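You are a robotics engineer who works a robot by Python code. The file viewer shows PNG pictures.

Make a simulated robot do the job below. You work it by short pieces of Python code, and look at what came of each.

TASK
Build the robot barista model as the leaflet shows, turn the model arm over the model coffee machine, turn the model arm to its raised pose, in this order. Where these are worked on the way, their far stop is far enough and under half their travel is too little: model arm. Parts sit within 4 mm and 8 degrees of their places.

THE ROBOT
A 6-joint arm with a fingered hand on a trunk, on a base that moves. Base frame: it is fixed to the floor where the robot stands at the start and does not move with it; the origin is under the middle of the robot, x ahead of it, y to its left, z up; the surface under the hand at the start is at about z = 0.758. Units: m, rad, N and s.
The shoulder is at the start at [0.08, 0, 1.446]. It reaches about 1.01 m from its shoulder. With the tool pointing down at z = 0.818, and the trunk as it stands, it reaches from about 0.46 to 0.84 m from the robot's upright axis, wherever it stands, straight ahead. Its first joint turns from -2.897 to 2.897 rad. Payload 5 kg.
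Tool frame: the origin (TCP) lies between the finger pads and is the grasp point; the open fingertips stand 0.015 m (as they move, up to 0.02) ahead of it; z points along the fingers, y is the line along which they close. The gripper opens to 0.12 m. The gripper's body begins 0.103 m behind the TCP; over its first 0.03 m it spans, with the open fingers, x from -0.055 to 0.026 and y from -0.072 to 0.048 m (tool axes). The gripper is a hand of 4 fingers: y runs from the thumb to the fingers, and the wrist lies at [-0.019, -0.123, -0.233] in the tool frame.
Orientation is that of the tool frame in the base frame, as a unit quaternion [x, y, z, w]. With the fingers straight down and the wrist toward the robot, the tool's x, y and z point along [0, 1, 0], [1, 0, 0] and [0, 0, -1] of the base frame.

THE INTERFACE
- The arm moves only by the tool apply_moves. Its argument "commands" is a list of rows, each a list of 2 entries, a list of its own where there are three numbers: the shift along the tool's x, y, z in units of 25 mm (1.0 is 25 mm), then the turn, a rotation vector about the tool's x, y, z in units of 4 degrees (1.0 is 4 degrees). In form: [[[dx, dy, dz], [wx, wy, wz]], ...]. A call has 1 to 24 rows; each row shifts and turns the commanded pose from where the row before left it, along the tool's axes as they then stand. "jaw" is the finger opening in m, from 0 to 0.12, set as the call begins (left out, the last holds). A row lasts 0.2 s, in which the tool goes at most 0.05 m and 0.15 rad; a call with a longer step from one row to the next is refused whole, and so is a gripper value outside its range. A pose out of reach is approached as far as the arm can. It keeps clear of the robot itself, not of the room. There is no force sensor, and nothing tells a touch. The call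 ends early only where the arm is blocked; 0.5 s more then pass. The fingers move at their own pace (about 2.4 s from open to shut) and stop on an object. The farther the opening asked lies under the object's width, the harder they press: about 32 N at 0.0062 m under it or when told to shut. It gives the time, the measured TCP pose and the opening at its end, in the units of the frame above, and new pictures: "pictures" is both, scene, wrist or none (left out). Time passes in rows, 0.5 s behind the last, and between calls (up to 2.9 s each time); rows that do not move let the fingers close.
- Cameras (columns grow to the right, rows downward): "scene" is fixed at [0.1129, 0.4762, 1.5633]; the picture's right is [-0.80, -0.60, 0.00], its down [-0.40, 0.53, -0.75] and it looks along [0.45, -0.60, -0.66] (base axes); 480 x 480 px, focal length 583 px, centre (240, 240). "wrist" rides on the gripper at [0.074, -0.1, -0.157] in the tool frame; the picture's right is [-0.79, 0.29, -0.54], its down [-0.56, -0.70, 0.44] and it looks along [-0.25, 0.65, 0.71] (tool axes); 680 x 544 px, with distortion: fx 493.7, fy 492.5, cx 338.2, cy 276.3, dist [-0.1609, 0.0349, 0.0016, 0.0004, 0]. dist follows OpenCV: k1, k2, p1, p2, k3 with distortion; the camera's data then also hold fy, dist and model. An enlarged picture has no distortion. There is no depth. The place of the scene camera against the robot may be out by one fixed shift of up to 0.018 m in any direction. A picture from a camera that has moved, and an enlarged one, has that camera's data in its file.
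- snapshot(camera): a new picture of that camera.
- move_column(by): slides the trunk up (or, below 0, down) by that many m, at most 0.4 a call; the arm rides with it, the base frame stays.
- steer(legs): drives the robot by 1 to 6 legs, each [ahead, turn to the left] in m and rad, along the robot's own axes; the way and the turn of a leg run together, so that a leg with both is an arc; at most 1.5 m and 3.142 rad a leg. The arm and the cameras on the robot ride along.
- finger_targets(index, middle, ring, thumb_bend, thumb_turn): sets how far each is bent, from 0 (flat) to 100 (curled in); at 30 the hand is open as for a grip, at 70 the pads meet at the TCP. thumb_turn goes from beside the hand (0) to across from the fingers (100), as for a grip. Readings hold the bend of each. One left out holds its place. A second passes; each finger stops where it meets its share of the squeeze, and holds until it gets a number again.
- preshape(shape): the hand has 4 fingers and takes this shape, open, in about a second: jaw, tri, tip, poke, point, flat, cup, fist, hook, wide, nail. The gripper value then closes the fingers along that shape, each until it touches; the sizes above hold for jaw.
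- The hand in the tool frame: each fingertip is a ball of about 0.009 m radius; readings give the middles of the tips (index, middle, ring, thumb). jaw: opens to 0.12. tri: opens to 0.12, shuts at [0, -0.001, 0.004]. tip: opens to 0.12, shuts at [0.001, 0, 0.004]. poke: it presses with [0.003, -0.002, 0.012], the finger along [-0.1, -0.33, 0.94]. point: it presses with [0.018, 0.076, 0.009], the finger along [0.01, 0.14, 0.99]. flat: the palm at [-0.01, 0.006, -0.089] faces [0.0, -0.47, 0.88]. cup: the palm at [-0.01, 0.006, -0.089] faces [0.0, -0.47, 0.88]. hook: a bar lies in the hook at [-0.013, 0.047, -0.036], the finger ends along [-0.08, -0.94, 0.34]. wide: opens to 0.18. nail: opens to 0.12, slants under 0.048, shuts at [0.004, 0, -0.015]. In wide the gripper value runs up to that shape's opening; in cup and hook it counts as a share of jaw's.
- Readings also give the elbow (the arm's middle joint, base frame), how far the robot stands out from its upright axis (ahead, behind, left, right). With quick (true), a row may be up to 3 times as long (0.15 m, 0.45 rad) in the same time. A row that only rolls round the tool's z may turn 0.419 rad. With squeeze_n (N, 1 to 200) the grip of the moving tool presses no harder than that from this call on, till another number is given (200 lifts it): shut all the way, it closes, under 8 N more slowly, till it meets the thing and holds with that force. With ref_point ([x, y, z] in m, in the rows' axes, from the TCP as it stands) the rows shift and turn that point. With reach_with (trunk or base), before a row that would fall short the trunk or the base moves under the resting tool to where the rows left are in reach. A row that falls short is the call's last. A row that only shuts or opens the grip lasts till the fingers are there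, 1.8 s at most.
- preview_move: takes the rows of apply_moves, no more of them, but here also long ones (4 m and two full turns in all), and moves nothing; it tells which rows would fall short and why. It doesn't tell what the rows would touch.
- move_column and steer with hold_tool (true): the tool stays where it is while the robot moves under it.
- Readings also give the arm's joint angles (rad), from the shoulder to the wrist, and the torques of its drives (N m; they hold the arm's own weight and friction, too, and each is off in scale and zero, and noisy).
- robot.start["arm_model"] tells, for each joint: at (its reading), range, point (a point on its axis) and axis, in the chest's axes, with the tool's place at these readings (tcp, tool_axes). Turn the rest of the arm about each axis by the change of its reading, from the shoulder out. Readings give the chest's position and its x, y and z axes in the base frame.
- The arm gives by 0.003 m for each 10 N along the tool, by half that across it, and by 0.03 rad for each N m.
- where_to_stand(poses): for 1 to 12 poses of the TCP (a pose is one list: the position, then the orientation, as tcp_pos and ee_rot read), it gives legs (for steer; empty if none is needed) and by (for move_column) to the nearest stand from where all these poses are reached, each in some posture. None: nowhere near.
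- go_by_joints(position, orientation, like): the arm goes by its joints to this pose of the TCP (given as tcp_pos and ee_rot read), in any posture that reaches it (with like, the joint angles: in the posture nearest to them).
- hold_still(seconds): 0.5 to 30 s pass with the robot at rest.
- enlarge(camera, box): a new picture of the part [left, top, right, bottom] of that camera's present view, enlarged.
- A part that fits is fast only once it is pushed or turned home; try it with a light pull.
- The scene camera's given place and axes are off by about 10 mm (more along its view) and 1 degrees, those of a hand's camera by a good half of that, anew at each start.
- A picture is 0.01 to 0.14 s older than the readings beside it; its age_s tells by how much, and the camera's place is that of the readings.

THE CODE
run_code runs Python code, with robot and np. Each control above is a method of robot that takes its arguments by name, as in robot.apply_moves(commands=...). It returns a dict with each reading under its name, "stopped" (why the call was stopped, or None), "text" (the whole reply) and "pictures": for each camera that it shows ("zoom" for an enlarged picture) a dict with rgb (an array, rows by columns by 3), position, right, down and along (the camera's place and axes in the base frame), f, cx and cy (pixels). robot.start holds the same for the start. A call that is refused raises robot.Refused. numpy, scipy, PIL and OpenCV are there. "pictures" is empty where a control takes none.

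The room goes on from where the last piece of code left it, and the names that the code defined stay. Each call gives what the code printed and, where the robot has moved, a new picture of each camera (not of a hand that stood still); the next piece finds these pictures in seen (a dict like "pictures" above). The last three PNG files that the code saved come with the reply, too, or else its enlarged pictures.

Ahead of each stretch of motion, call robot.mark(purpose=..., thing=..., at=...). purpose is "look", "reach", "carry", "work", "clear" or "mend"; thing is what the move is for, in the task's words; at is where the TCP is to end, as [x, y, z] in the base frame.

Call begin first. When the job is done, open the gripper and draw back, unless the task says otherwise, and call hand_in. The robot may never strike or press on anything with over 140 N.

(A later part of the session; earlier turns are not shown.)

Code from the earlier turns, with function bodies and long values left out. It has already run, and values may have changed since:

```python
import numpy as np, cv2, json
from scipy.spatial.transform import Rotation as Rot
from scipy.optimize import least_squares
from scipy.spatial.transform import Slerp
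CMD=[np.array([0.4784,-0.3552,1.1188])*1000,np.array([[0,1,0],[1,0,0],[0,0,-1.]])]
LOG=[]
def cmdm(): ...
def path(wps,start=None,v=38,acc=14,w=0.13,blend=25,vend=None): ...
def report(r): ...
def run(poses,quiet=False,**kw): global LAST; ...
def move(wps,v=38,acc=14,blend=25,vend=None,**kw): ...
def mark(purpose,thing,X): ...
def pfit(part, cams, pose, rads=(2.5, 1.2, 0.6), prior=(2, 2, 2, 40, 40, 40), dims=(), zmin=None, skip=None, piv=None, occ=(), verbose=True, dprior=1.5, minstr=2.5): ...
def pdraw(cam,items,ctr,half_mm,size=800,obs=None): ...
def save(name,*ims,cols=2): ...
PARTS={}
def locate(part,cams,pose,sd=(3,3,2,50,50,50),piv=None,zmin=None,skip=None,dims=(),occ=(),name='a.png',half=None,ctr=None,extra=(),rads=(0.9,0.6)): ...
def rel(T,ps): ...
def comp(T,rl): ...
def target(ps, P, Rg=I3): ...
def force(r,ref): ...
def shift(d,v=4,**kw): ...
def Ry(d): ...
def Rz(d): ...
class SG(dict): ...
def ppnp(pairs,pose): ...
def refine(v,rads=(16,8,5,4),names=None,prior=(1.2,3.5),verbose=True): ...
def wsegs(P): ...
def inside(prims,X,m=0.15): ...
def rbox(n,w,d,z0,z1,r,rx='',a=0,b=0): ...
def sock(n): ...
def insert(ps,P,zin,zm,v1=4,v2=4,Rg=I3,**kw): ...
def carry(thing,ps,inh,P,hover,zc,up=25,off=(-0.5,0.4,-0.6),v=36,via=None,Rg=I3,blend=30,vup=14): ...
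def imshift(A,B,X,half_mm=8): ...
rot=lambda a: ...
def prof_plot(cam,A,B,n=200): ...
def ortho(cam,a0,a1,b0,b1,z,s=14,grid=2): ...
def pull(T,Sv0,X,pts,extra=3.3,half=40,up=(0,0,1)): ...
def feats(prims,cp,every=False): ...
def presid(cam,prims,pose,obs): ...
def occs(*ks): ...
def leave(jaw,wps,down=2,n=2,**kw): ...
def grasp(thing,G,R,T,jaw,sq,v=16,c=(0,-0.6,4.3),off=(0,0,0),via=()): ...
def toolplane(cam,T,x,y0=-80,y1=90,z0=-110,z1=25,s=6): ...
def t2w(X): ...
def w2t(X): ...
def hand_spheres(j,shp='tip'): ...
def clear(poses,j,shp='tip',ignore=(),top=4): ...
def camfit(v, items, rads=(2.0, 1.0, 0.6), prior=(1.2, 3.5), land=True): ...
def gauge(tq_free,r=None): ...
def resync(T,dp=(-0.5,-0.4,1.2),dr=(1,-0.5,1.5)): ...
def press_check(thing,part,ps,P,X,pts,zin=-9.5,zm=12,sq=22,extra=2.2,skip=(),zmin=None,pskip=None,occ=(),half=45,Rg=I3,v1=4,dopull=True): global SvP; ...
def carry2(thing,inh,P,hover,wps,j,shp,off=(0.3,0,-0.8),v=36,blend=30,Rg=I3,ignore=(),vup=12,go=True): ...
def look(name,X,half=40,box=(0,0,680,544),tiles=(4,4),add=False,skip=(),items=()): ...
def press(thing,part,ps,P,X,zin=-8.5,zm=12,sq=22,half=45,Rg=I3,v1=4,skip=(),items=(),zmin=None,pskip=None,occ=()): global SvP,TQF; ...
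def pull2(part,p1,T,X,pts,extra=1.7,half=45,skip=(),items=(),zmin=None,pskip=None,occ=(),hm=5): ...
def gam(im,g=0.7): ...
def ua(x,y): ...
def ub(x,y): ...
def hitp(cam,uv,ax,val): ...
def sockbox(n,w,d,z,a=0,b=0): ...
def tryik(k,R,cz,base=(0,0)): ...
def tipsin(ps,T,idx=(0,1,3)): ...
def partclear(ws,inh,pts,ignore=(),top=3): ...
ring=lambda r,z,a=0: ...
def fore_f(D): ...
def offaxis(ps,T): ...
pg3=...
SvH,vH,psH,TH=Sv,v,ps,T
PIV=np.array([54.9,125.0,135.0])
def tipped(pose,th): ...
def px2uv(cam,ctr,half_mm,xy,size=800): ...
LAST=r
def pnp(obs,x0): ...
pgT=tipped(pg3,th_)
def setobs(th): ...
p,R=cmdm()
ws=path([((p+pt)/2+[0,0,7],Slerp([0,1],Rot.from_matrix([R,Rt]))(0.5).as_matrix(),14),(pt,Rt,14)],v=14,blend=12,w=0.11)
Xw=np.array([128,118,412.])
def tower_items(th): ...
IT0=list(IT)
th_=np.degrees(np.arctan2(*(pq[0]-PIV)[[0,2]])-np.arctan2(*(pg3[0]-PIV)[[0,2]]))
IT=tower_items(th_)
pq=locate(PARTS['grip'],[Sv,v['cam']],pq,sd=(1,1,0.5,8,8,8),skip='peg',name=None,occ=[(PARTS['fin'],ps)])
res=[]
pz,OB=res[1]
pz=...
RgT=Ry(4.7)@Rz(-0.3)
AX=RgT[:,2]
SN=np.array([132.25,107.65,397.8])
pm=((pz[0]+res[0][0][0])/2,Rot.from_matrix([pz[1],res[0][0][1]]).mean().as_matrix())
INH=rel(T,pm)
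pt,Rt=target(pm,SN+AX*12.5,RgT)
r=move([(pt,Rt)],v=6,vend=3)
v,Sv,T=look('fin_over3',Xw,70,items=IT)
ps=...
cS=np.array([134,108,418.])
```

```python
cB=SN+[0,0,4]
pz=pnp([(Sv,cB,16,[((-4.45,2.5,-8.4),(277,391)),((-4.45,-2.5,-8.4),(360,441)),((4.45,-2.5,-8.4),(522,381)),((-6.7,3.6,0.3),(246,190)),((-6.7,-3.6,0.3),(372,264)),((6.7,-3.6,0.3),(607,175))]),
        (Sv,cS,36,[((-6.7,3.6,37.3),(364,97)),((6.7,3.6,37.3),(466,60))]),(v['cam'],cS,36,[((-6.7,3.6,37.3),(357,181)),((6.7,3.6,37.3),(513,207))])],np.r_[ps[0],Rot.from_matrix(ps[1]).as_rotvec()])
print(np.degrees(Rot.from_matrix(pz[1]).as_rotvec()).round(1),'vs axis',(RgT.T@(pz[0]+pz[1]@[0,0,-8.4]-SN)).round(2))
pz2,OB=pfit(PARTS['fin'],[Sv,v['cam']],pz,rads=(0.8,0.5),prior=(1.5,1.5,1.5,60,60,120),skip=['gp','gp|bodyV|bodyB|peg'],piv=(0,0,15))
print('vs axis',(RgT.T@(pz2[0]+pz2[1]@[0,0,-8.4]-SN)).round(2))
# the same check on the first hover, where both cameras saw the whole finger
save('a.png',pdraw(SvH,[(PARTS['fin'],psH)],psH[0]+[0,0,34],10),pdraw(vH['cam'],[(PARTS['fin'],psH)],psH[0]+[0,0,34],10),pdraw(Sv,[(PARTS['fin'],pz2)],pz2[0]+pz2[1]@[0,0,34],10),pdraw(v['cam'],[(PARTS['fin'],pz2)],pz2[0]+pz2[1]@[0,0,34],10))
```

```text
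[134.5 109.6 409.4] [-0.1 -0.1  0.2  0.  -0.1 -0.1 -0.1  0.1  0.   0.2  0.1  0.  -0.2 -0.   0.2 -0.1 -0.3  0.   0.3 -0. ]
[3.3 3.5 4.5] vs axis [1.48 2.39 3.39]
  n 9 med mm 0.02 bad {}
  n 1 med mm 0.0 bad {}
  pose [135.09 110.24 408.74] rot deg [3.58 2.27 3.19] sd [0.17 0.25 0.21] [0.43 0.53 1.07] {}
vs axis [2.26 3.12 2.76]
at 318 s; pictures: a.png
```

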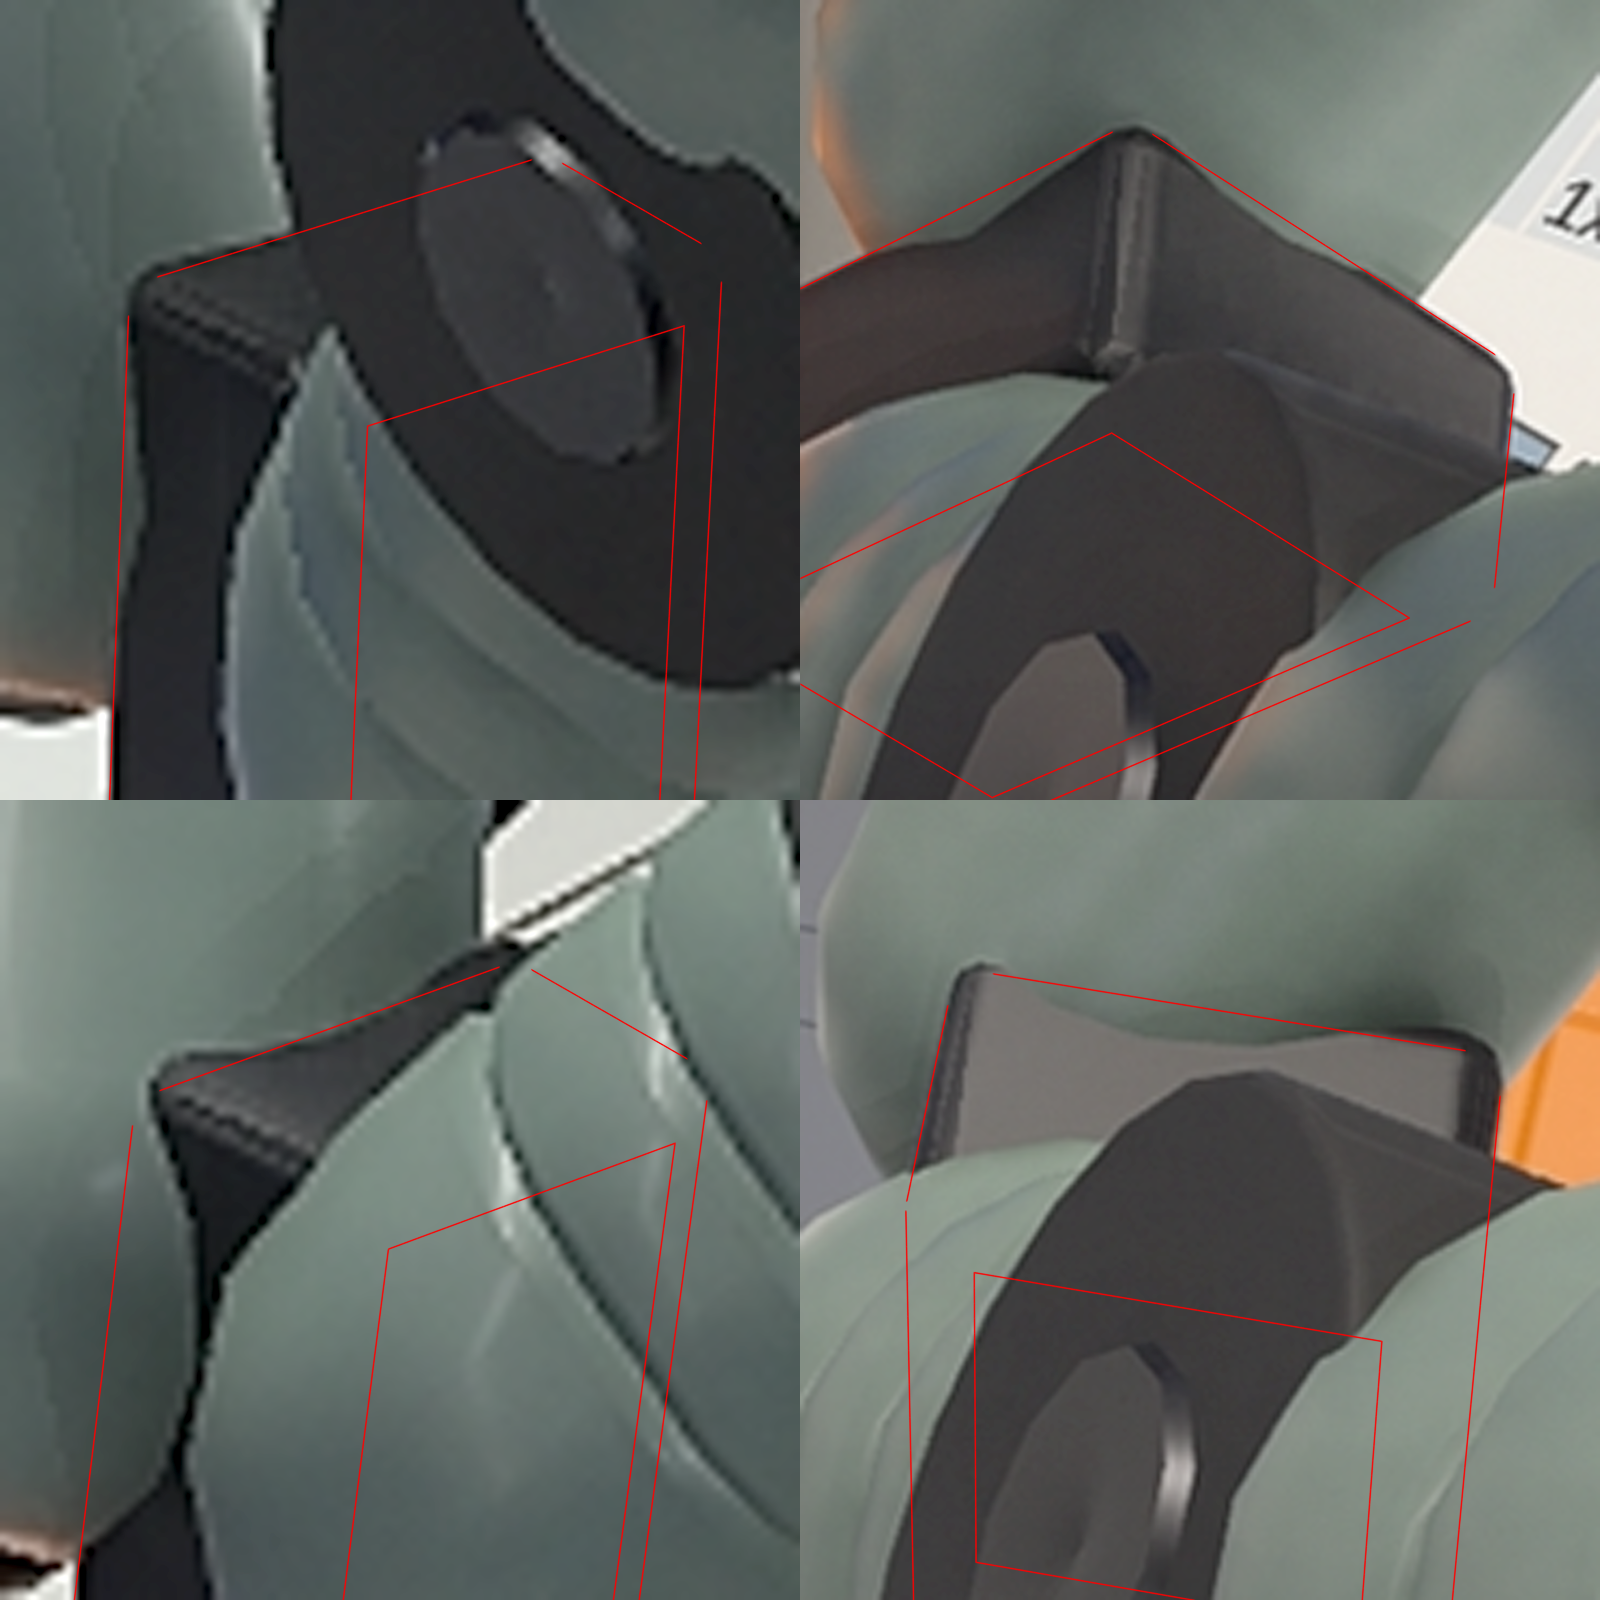

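```python
INH=rel(T,pz); psA=pz; cA=cmdm()
t1=target(pz,SN+AX*10.5,RgT); t2=target(pz,SN+AX*5.0,RgT); t3=target(pz,SN+AX*(-0.8),RgT)
r=move([(*t1,3),(*t2,3)],v=3,blend=1,vend=2)
v,Sv,T=look('fin_in1',Xw,70,items=IT)
pq1=locate(PARTS['grip'],[Sv],pq,sd=(1,0.5,0.5,5,5,5),skip='peg|s1',name=None)
ps=locate(PARTS['fin'],[Sv],(SN+AX*5,RgT),sd=(0.4,0.4,1.5,40,40,50),skip='gp|peg',name=None,occ=[(PARTS['grip'],pq)])
save('a.png',pdraw(Sv,[(PARTS['fin'],ps),(PARTS['grip'],pq1)],cS,36),pdraw(Sv,[],SN+[0,0,4],16))
```

```text
t=318.9 stop=None tcp=[136.5 107.6 434.8] err=[ 0.2 -1.7  3.1] rerr=[ 8. -6.  2.] open=6.2 chest=1.5504 q=[0.754, 0.199, 0.0, 2.077, 0.754, -1.724, 0.201]
   tips [[2.7, 8.0, 3.3], [-11.2, -2.5, -68.9], [-33.1, -5.2, -78.1], [1.2, -8.1, 1.8]] tq [-0.26, 15.67, -0.55, 8.19, 0.93, 1.24, -0.1]
  camfit dp [-3.14 -0.   -0.92] dr [ 0.5 -2.2 -2.1] tool [136.23 107.31 433.52] vs cmd [-0.   -1.97  1.84] [(9, np.float64(0.12)), (12, np.float64(0.1)), (3, np.float64(0.19)), (11, np.float64(0.14)), (5, np.float64(0.15)), (5, np.float64(0.11)), (12, np.float64(0.18))] 34 0.24
  tool vis [136.23 107.31 433.52] vs cmd [-0.   -1.97  1.84] [ 8.6 -6.4 -0.6] vs read [-0.2 -0.2 -1.3]
  search [ 0.2 -0.  -0.1  1.3 -0.8 -2. ] score 0.53
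  n 13 med mm 0.06 bad {'s2T.r': 0.4}
  pose [130.7  124.6  376.91] rot deg [ 0.15  4.42 -0.22] sd [0.34 0.37 0.27] [0.15 0.22 0.17] {}
  search [  0.3  -0.1  -0.9  24.9   4.6 -38.9] score 0.33
  n 4 med mm 0.03 bad {}
  pose [133.   107.44 401.78] rot deg [ 1.09  4.75 -2.71] sd [0.3  0.32 0.3 ] [0.75 0.94 1.62] {}
at 319 s; pictures: scene, wrist, a.png
```

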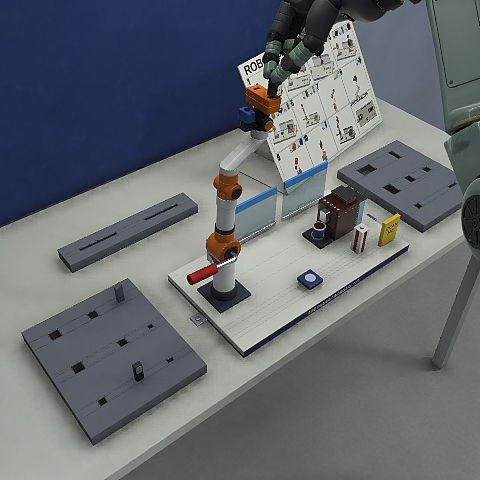

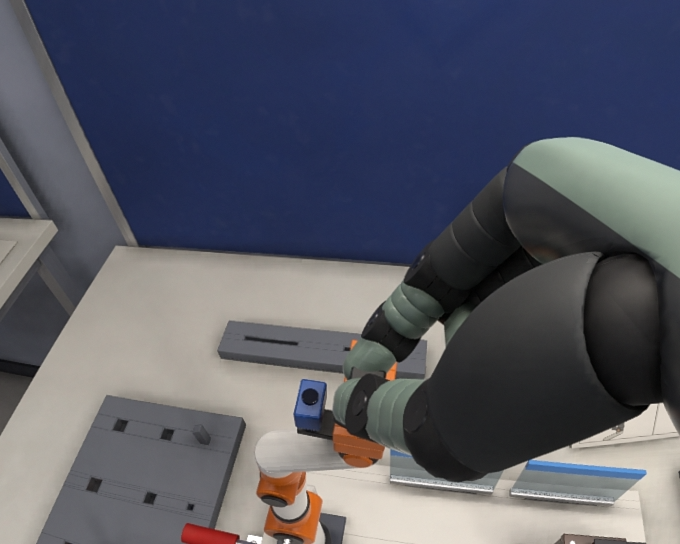

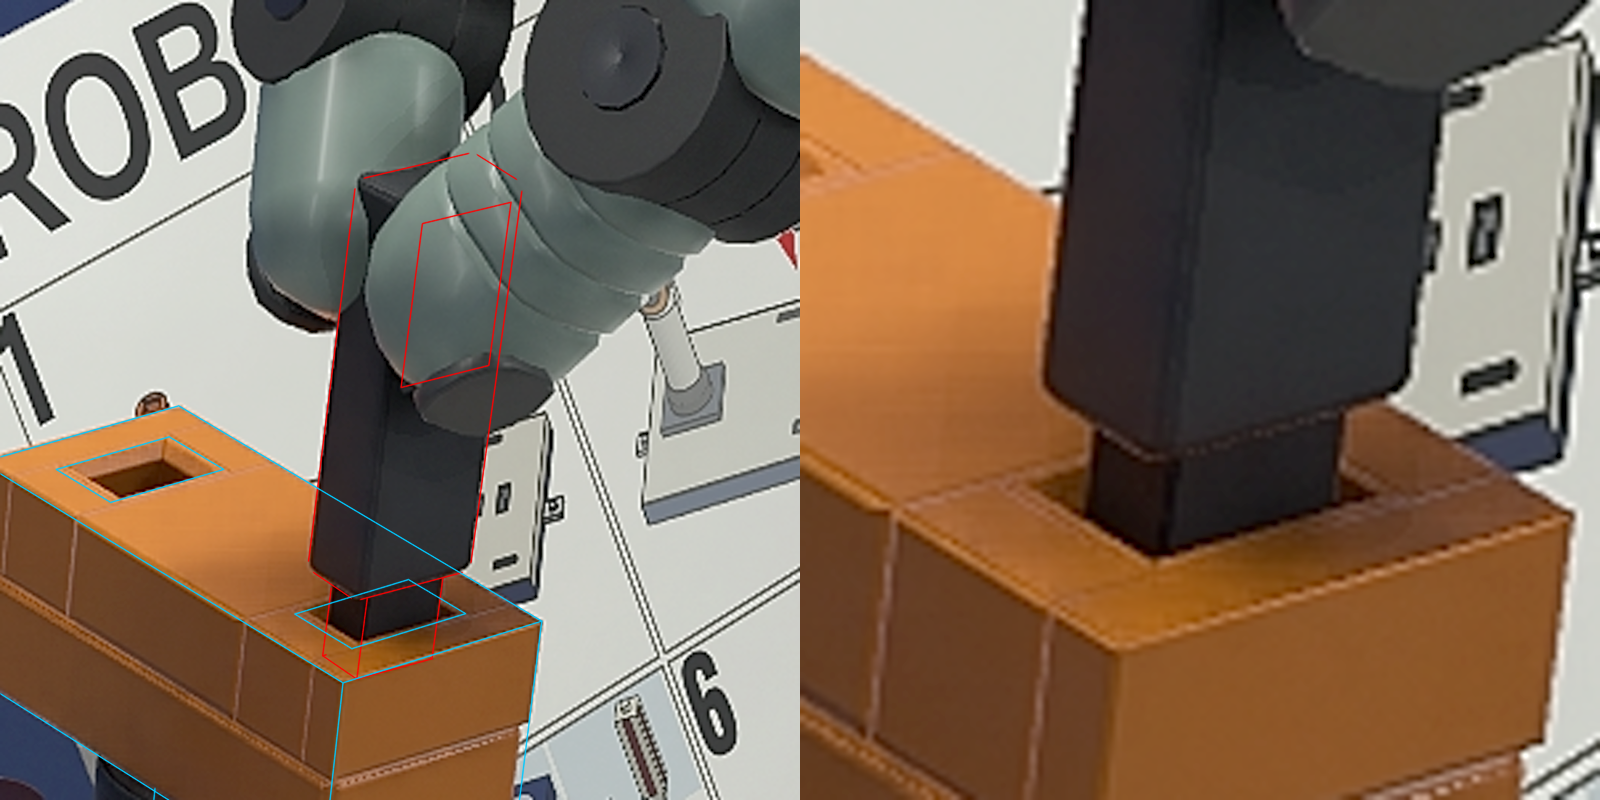

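```python
ref=LAST; TQF=ref['joint torques'][3]; cIn=cmdm(); zIn=float(AX@(ps[0]-SN)); print(zIn)
mark('work','black finger',cIn[0]-AX*(zIn+8))
r=move([(cIn[0]-AX*(zIn+4.0),cIn[1])],v=3,vend=2); print('N',force(r,ref).round(1))
v,Sv,T=look('fin_in2',Xw,70,items=IT)
pq1=locate(PARTS['grip'],[Sv],pq,sd=(1.5,0.5,0.5,5,5,5),skip='peg|s1',name=None)
ps=locate(PARTS['fin'],[Sv],(SN,RgT),sd=(0.7,0.4,1.5,40,40,50),skip='gp|peg',name=None); print(tipsin(ps,T,(0,3)))
save('a.png',pdraw(Sv,[(PARTS['fin'],ps),(PARTS['grip'],pq1)],cS,36),pdraw(v['cam'],[(PARTS['fin'],ps),(PARTS['grip'],pq1)],cS,36))
```

```text
4.027461949275018
t=319.8 stop=None tcp=[136.5 108.1 429.3] err=[ 1.  -1.2  5.6] rerr=[ 6.  3. -2.] open=6.3 chest=1.5507 q=[0.754, 0.194, 0.0, 2.063, 0.756, -1.714, 0.194]
   tips [[2.7, 8.0, 3.3], [-11.2, -2.5, -68.9], [-33.1, -5.2, -78.1], [1.2, -8.1, 1.8]] tq [0.25, 12.83, -0.67, 6.19, 0.14, 0.5, -0.27]
N [0.1 0.3 5.6]
  camfit dp [-2.38 -0.37 -1.29] dr [-0.  -4.  -0.6] tool [135.67 107.59 428.96] vs cmd [ 0.1  -1.69  5.29] [(9, np.float64(0.17)), (12, np.float64(0.09)), (3, np.float64(0.24)), (10, np.float64(0.1)), (6, np.float64(0.18)), (4, np.float64(0.15)), (12, np.float64(0.18))] 35 0.29
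  tool vis [135.67 107.59 428.96] vs cmd [ 0.1  -1.69  5.29] [ 5.  -0.9 -0.4] vs read [-0.9 -0.5 -0.3]
  search [ 0.8 -0.2 -0.4  2.4 -1.4 -1.9] score 0.51
  n 12 med mm 0.06 bad {'s2T.r': 0.5}
  pose [131.27 124.53 376.57] rot deg [ 0.35  4.44 -0.43] sd [0.35 0.38 0.28] [0.15 0.23 0.18] {}
  search [  0.6  -0.2  -0.8 -36.3  37.1  17.9] score 0.34
  n 5 med mm 0.04 bad {'bodyB.l': 0.5}
  pose [132.89 107.43 396.93] rot deg [-2.84  7.01  0.36] sd [0.35 0.35 0.3 ] [0.77 0.89 1.3 ] {}
[[-4.1, 7.0, 30.9], [-4.1, -9.2, 31.0]]
at 320 s; pictures: scene, wrist, a.png
```

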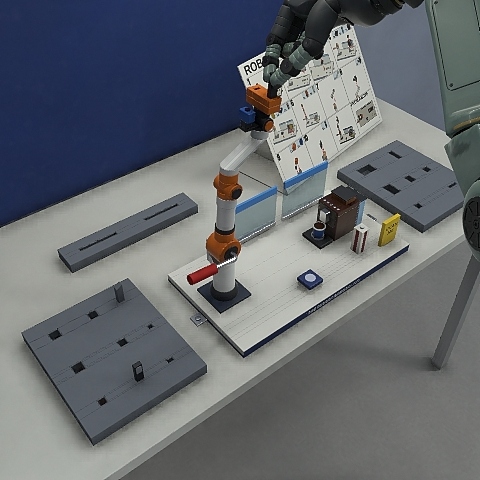

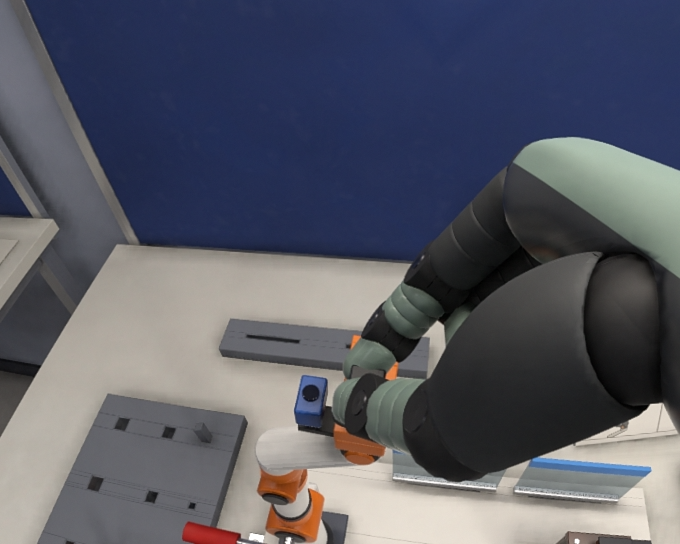

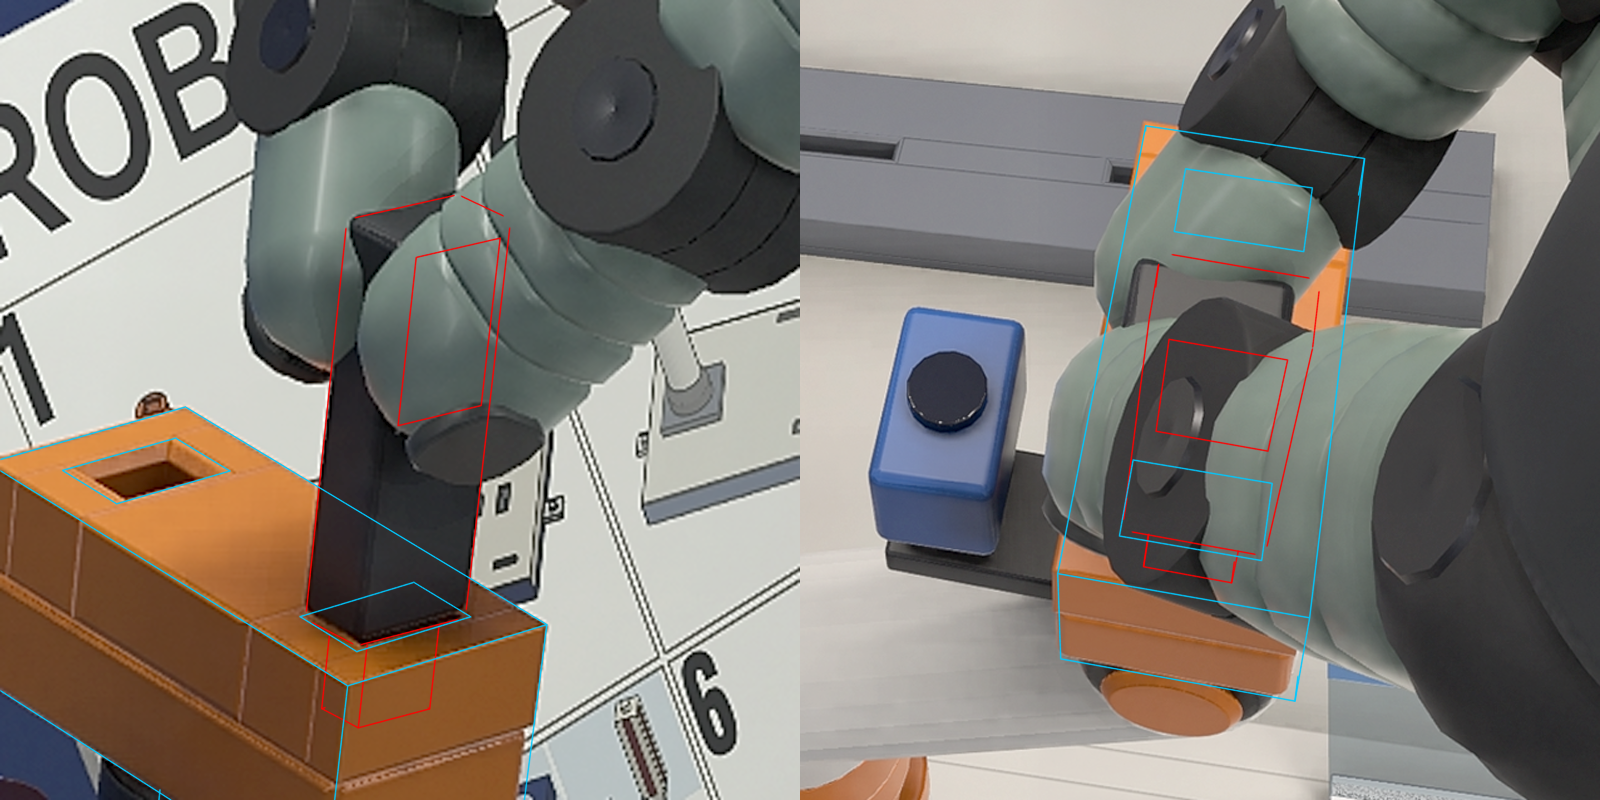

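```python
r=move([(cIn[0]-AX*(zIn+8.3),cIn[1])],v=3,vend=2); print('N',force(r,ref).round(1))
v,Sv,T=look('fin_in3',Xw,70); SvP=Sv
pq1=locate(PARTS['grip'],[Sv],pq1,sd=(1.5,0.5,0.5,5,5,5),skip='peg|s1',name=None)
th_=np.degrees(np.arctan2(*(pq1[0]-PIV)[[0,2]])-np.arctan2(*(pg3[0]-PIV)[[0,2]])); print('tip',th_); IT=tower_items(th_); T=camfit(v,IT)
S1=pq1[0]+Ry(th_)@Rz(-0.3)@[0,-17.1,21.05]
p1=locate(PARTS['fin'],[Sv,v['cam']],(S1,Ry(th_)),sd=(0.4,0.4,1.0,30,30,30),skip=['gp|peg','gp|bodyV|bodyB|peg'],name=None); print(tipsin(p1,T,(0,3)),S1.round(2))
save('a.png',pdraw(Sv,[(PARTS['fin'],p1),(PARTS['grip'],pq1)],cS,36),pdraw(v['cam'],[(PARTS['fin'],p1),(PARTS['grip'],pq1)],cS,36))
```

```text
t=320.5 stop=None tcp=[138.2 107.5 427.9] err=[ 3.  -1.8  8.5] rerr=[12.  4. -1.] open=6.5 chest=1.5508 q=[0.759, 0.19, 0.0, 2.058, 0.759, -1.703, 0.183]
   tips [[2.7, 8.0, 3.3], [-11.2, -2.5, -68.9], [-33.1, -5.2, -78.1], [2.2, -8.9, 1.7]] tq [-1.16, 9.55, -0.94, 4.1, -0.56, -0.32, -0.52]
N [ 1.8 -0.1 12.4]
fin_in3 n 33 med 0.25 bad {'cbT.b': 1.8} dp [-2.32 -0.56 -0.95] dr [ 1.  -2.6 -2.5] sd [0.33 0.23 0.14 0.37 0.41 0.27]
  tool vis [137.21 107.19 426.95] vs cmd [ 1.99 -2.09  7.57] [14.5  0.6 -0.6] vs read [-1.  -0.3 -0.9]
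  search [ 0.9 -0.4 -0.1  2.8  1.4 -0.8] score 0.53
  n 13 med mm 0.06 bad {'s2T.r': 0.5}
  pose [132.17 124.14 376.45] rot deg [ 0.38  4.57 -0.49] sd [0.35 0.38 0.28] [0.15 0.22 0.18] {}
tip 5.2020742459966405
  camfit dp [-2.2  -0.11 -0.41] dr [ 0.  -2.6 -2.5] tool [137.34 107.46 427.4 ] vs cmd [ 2.12 -1.82  8.01] [(8, np.float64(0.15)), (11, np.float64(0.12)), (3, np.float64(0.25)), (10, np.float64(0.06)), (6, np.float64(0.11)), (6, np.float64(0.2)), (12, np.float64(0.14))] 33 0.32
  search [-0.2 -0.1  0.3 -7.4 -1.6 -0.9] score 0.39
  n 5 med mm 0.03 bad {}
  n 3 med mm 0.02 bad {}
  pose [133.61 106.79 397.86] rot deg [-0.25  5.57 -0.61] sd [0.25 0.24 0.17] [0.38 0.42 0.92] {}
[[-2.3, 8.9, 28.3], [-2.9, -8.0, 29.7]] [133.99 107.04 397.42]
at 321 s; pictures: scene, wrist, a.png
```

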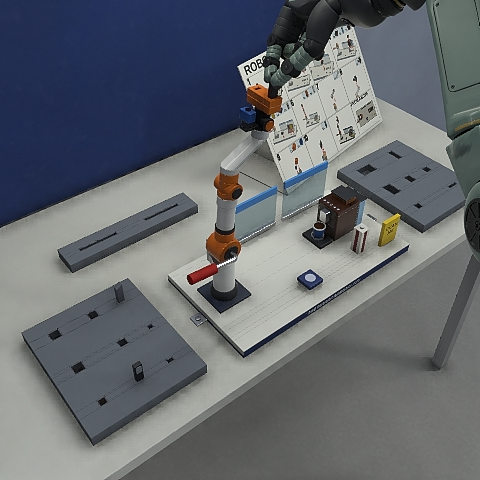

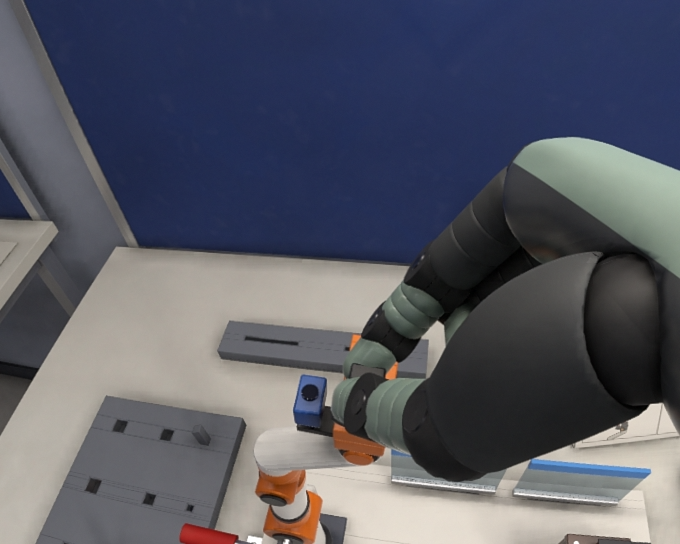

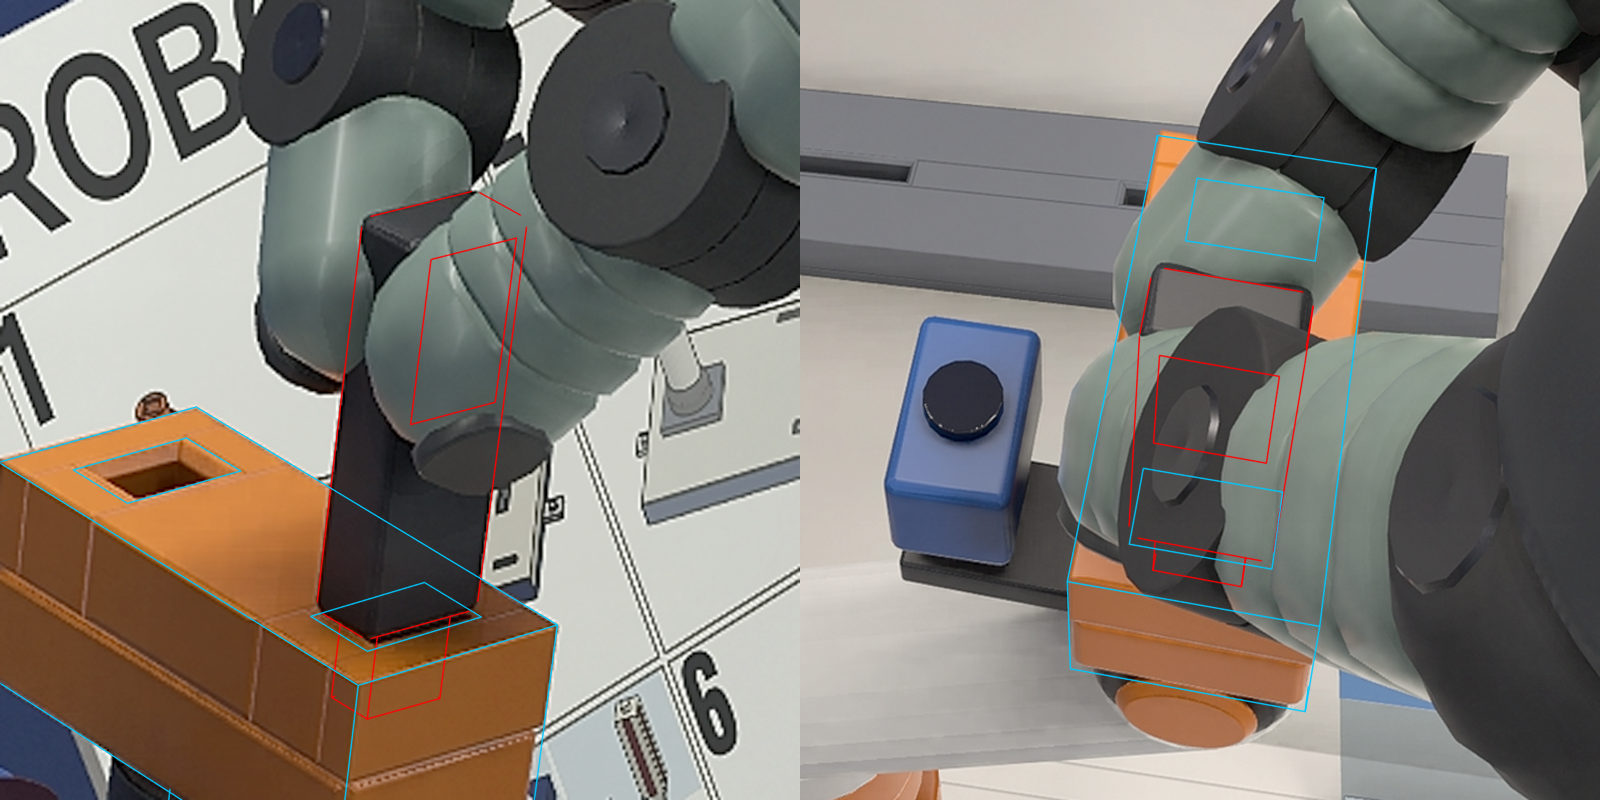

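```python
r=move([(cIn[0]-AX*(zIn-1.6)+[0.5,0,0],cIn[1])],v=5,vend=2); print('N',force(r,ref).round(1),gauge(TQF))
v,Sv,T=look('fin_pull',Xw,70,items=IT)
pts=[p1[0]+p1[1]@[-7,-4,1],p1[0]+p1[1]@[7,-4,2],p1[0]+p1[1]@[-7,4,36],pq1[0]+pq1[1]@[-12,-25.7,21],pq1[0]+pq1[1]@[12,-25.7,21],pq1[0]+pq1[1]@[0,17,21]]
print(imshift(SvP,Sv,pts,4))
c_=p1[0]+[0,0,4]; save('b.png',pdraw(SvP,[],c_,16),pdraw(Sv,[],c_,16))
```

```text
t=321.4 stop=None tcp=[136.7 107.5 431.7] err=[ 0.2 -1.8  2.4] rerr=[ 3.  3. -1.] open=6.1 chest=1.5508 q=[0.756, 0.195, 0.0, 2.07, 0.756, -1.721, 0.199]
   tips [[3.1, 8.3, 5.7], [-11.2, -2.5, -68.9], [-33.1, -5.2, -78.1], [1.1, -8.5, 1.8]] tq [0.12, 16.66, -0.38, 9.84, 1.61, 1.62, 0.18]
N [ 0.1  0.6 -4.6] 5.0
  camfit dp [-1.67  0.22 -1.19] dr [ 0.9  0.7 -1.4] tool [136.73 107.36 429.54] vs cmd [ 0.2  -1.92  0.29] [(8, np.float64(0.11)), (11, np.float64(0.19)), (3, np.float64(0.1)), (10, np.float64(0.15)), (6, np.float64(0.27)), (5, np.float64(0.23)), (12, np.float64(0.13))] 33 0.36
  tool vis [136.73 107.36 429.54] vs cmd [ 0.2  -1.92  0.29] [ 4.5  1.7 -0.3] vs read [ 0.  -0.1 -2.1]
[([-0.85, -0.22], 0.98), ([-0.68, 0.1], 0.951), ([-0.94, -0.58], 0.947), ([-0.89, -0.11], 0.918), ([-0.57, 0.06], 0.953), ([-1.04, -0.13], 0.956)]
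at 321 s; pictures: scene, wrist, b.png
```

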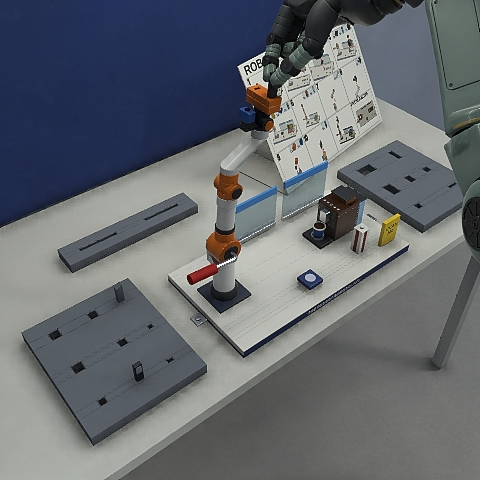

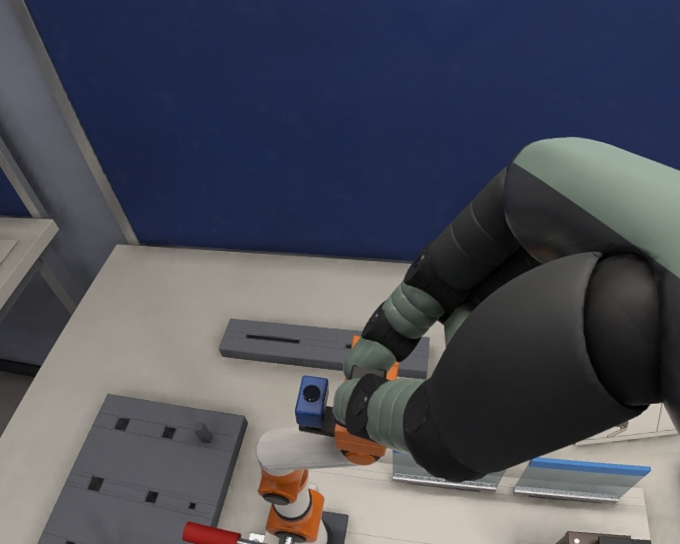

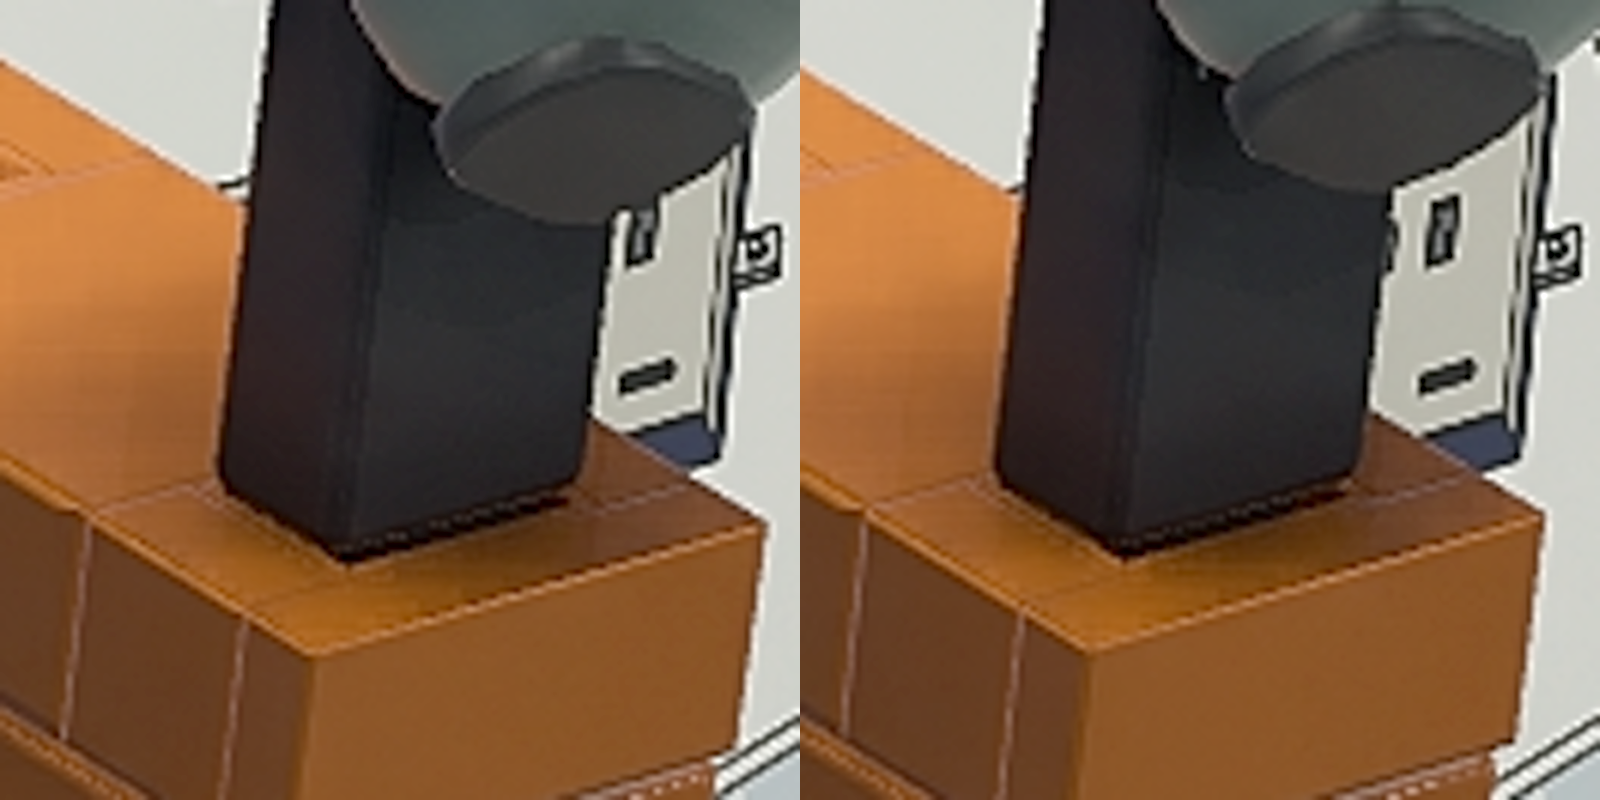

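```python
cH=np.array([110,112,428.])
def tri2(pairs):
    def f(X): return np.concatenate([(c.proj(X)-uv)/(c.f/np.linalg.norm(X-c.p)) for c,uv in pairs])
    s=least_squares(f,np.array([110,110,440.])); return s.x,np.abs(s.fun).max()
for nm,a_,b_ in [('thumb dip',(461,191),(502,450)),('index dip',(238,70),(552,115))]:
    X_,e=tri2([(SvH,px2uv(SvH,cH,48,a_)),(vH['cam'],px2uv(vH['cam'],cH,48,b_))]); print(nm,round(e,2),'part',(psH[1].T@(X_-psH[0])).round(1),'tool',(TH[1].T@(X_-TH[0])).round(1))
print('tool axes in part, first hover',(psH[1].T@TH[1]).round(3)); print('now',(p1[1].T@T[1]).round(3))
c2=psH[0]+[0,-14,36]; save('a.png',pdraw(SvH,[],c2,26),pdraw(vH['cam'],[],c2,26))
```

```text
thumb dip 0.44 part [-16.5 -24.1  50.3] tool [ 11.4 -23.5 -20.2]
index dip 0.09 part [-15.8  17.5  49.2] tool [ 15.2  17.6 -15.2]
tool axes in part, first hover [[-0.989  0.096  0.115]
 [ 0.107  0.99   0.093]
 [-0.105  0.105 -0.989]]
now [[-0.83   0.111 -0.546]
 [ 0.108  0.993  0.039]
 [ 0.547 -0.027 -0.837]]
at 321 s; pictures: a.png
```

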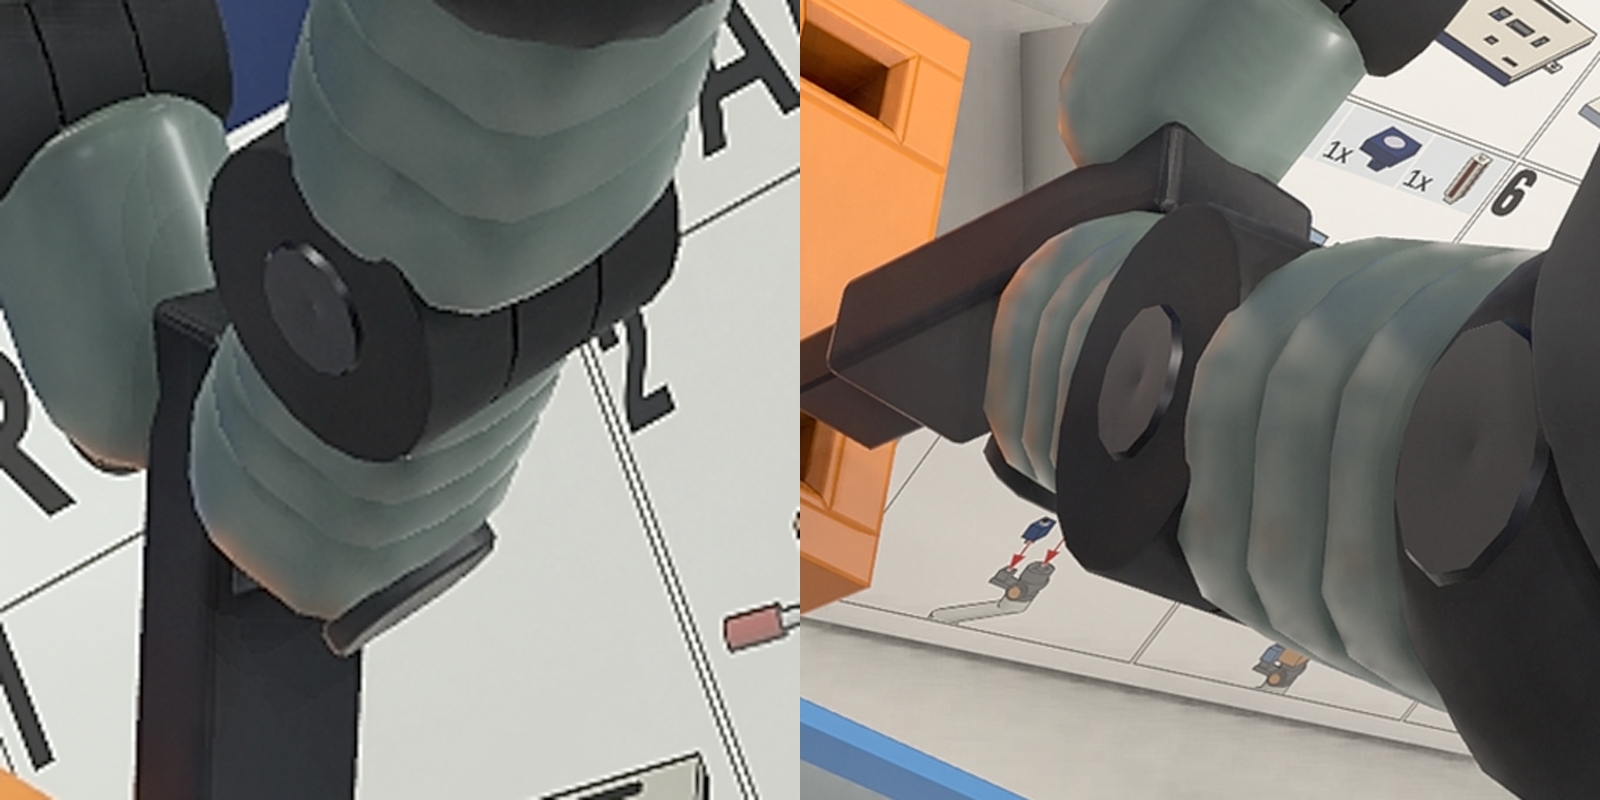

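```python
def ftar(**kw):
    global LAST
    r=robot.finger_targets(**kw); LAST=r; LOG.append((CMD[0].copy(),CMD[1].copy(),{a:b for a,b in r.items() if a!='pictures'})); report(r); print('   bend',r['bend'],r['stopped']); return r
print(LAST['bend'])
mark('clear','black finger',cmdm()[0]+[0,0,25])
r=shift(-AX*1.6,v=5)
r=ftar(index=60,thumb_bend=66)
SvQ=Sv
v,Sv,T=look('fin_rel',Xw,70,items=IT); print(imshift(SvQ,Sv,pts,4))
pq1=locate(PARTS['grip'],[Sv],pq1,sd=(1.5,0.5,0.5,5,5,5),skip='peg|s1',name=None)
th_=np.degrees(np.arctan2(*(pq1[0]-PIV)[[0,2]])-np.arctan2(*(pg3[0]-PIV)[[0,2]])); print('tip',th_)
S1=pq1[0]+Ry(th_)@Rz(-0.3)@[0,-17.1,21.05]
p2=locate(PARTS['fin'],[Sv,v['cam']],(S1,Ry(th_)),sd=(0.4,0.4,1.0,20,20,20),skip=['gp|peg','gp|bodyV|bodyB|peg'],name=None); print(tipsin(p2,T,(0,3)))
save('a.png',pdraw(Sv,[(PARTS['fin'],p2)],cS,36),pdraw(v['cam'],[(PARTS['fin'],p2)],cS,36))
```

```text
[70.0, 100.0, 100.0, 69.0, 100.0]
t=321.7 stop=None tcp=[137.1 107.6 431.3] err=[ 0.7 -1.7  3.6] rerr=[ 6.  3. -2.] open=6.1 chest=1.551 q=[0.757, 0.194, 0.0, 2.068, 0.757, -1.717, 0.195]
   tips [[3.1, 8.3, 5.7], [-11.2, -2.5, -68.9], [-33.1, -5.2, -78.1], [1.1, -8.5, 1.8]] tq [0.51, 16.38, -0.48, 8.92, 1.31, 1.53, 0.03]
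t=323.0 stop=None tcp=[137.9 107.5 430.2] err=[ 1.5 -1.8  2.5] rerr=[ 6.  3. -2.] open=18.7 chest=1.5503 q=[0.757, 0.195, 0.0, 2.068, 0.757, -1.719, 0.195]
   tips [[4.5, 18.2, 2.8], [-11.2, -2.5, -68.9], [-33.1, -5.2, -78.1], [-1.1, -16.2, 3.5]] tq [0.39, 16.05, 0.09, 7.65, 0.99, 1.21, 0.0]
   bend [65.0, 100.0, 100.0, 66.0, 100.0] None
  camfit dp [-1.98  0.54  0.41] dr [ 1.7 -3.4 -3.2] tool [136.75 106.75 429.51] vs cmd [ 0.35 -2.53  1.85] [(8, np.float64(0.07)), (11, np.float64(0.05)), (3, np.float64(0.21)), (10, np.float64(0.11)), (2, np.float64(0.15)), (4, np.float64(0.12)), (12, np.float64(0.08))] 32 0.3
  tool vis [136.75 106.75 429.51] vs cmd [ 0.35 -2.53  1.85] [ 6.3 -0.  -0.4] vs read [-1.2 -0.8 -0.7]
[([0.36, -0.19], 0.985), ([0.29, -0.06], 0.977), ([-1.92, 1.91], 0.826), ([0.45, -0.24], 0.979), ([0.25, -0.11], 0.971), ([0.47, -0.04], 0.993)]
  search [-0.2  0.4  0.1 -2.   1.7  1.1] score 0.53
  n 13 med mm 0.07 bad {'s2T.r': 0.5}
  pose [131.97 124.54 376.56] rot deg [ 0.08  4.6  -0.43] sd [0.35 0.38 0.28] [0.15 0.23 0.17] {}
tip 5.150436916611702
  search [ -0.2   0.1   0.4  -2.    5.2 -11. ] score 0.55
  n 6 med mm 0.06 bad {}
  n 3 med mm 0.02 bad {}
  pose [133.44 107.35 398.05] rot deg [-0.8   5.64 -1.07] sd [0.23 0.23 0.14] [0.37 0.39 0.8 ] {}
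[[-3.2, 17.6, 31.4], [-2.4, -17.1, 28.3]]
at 323 s; pictures: scene, wrist, a.png
```

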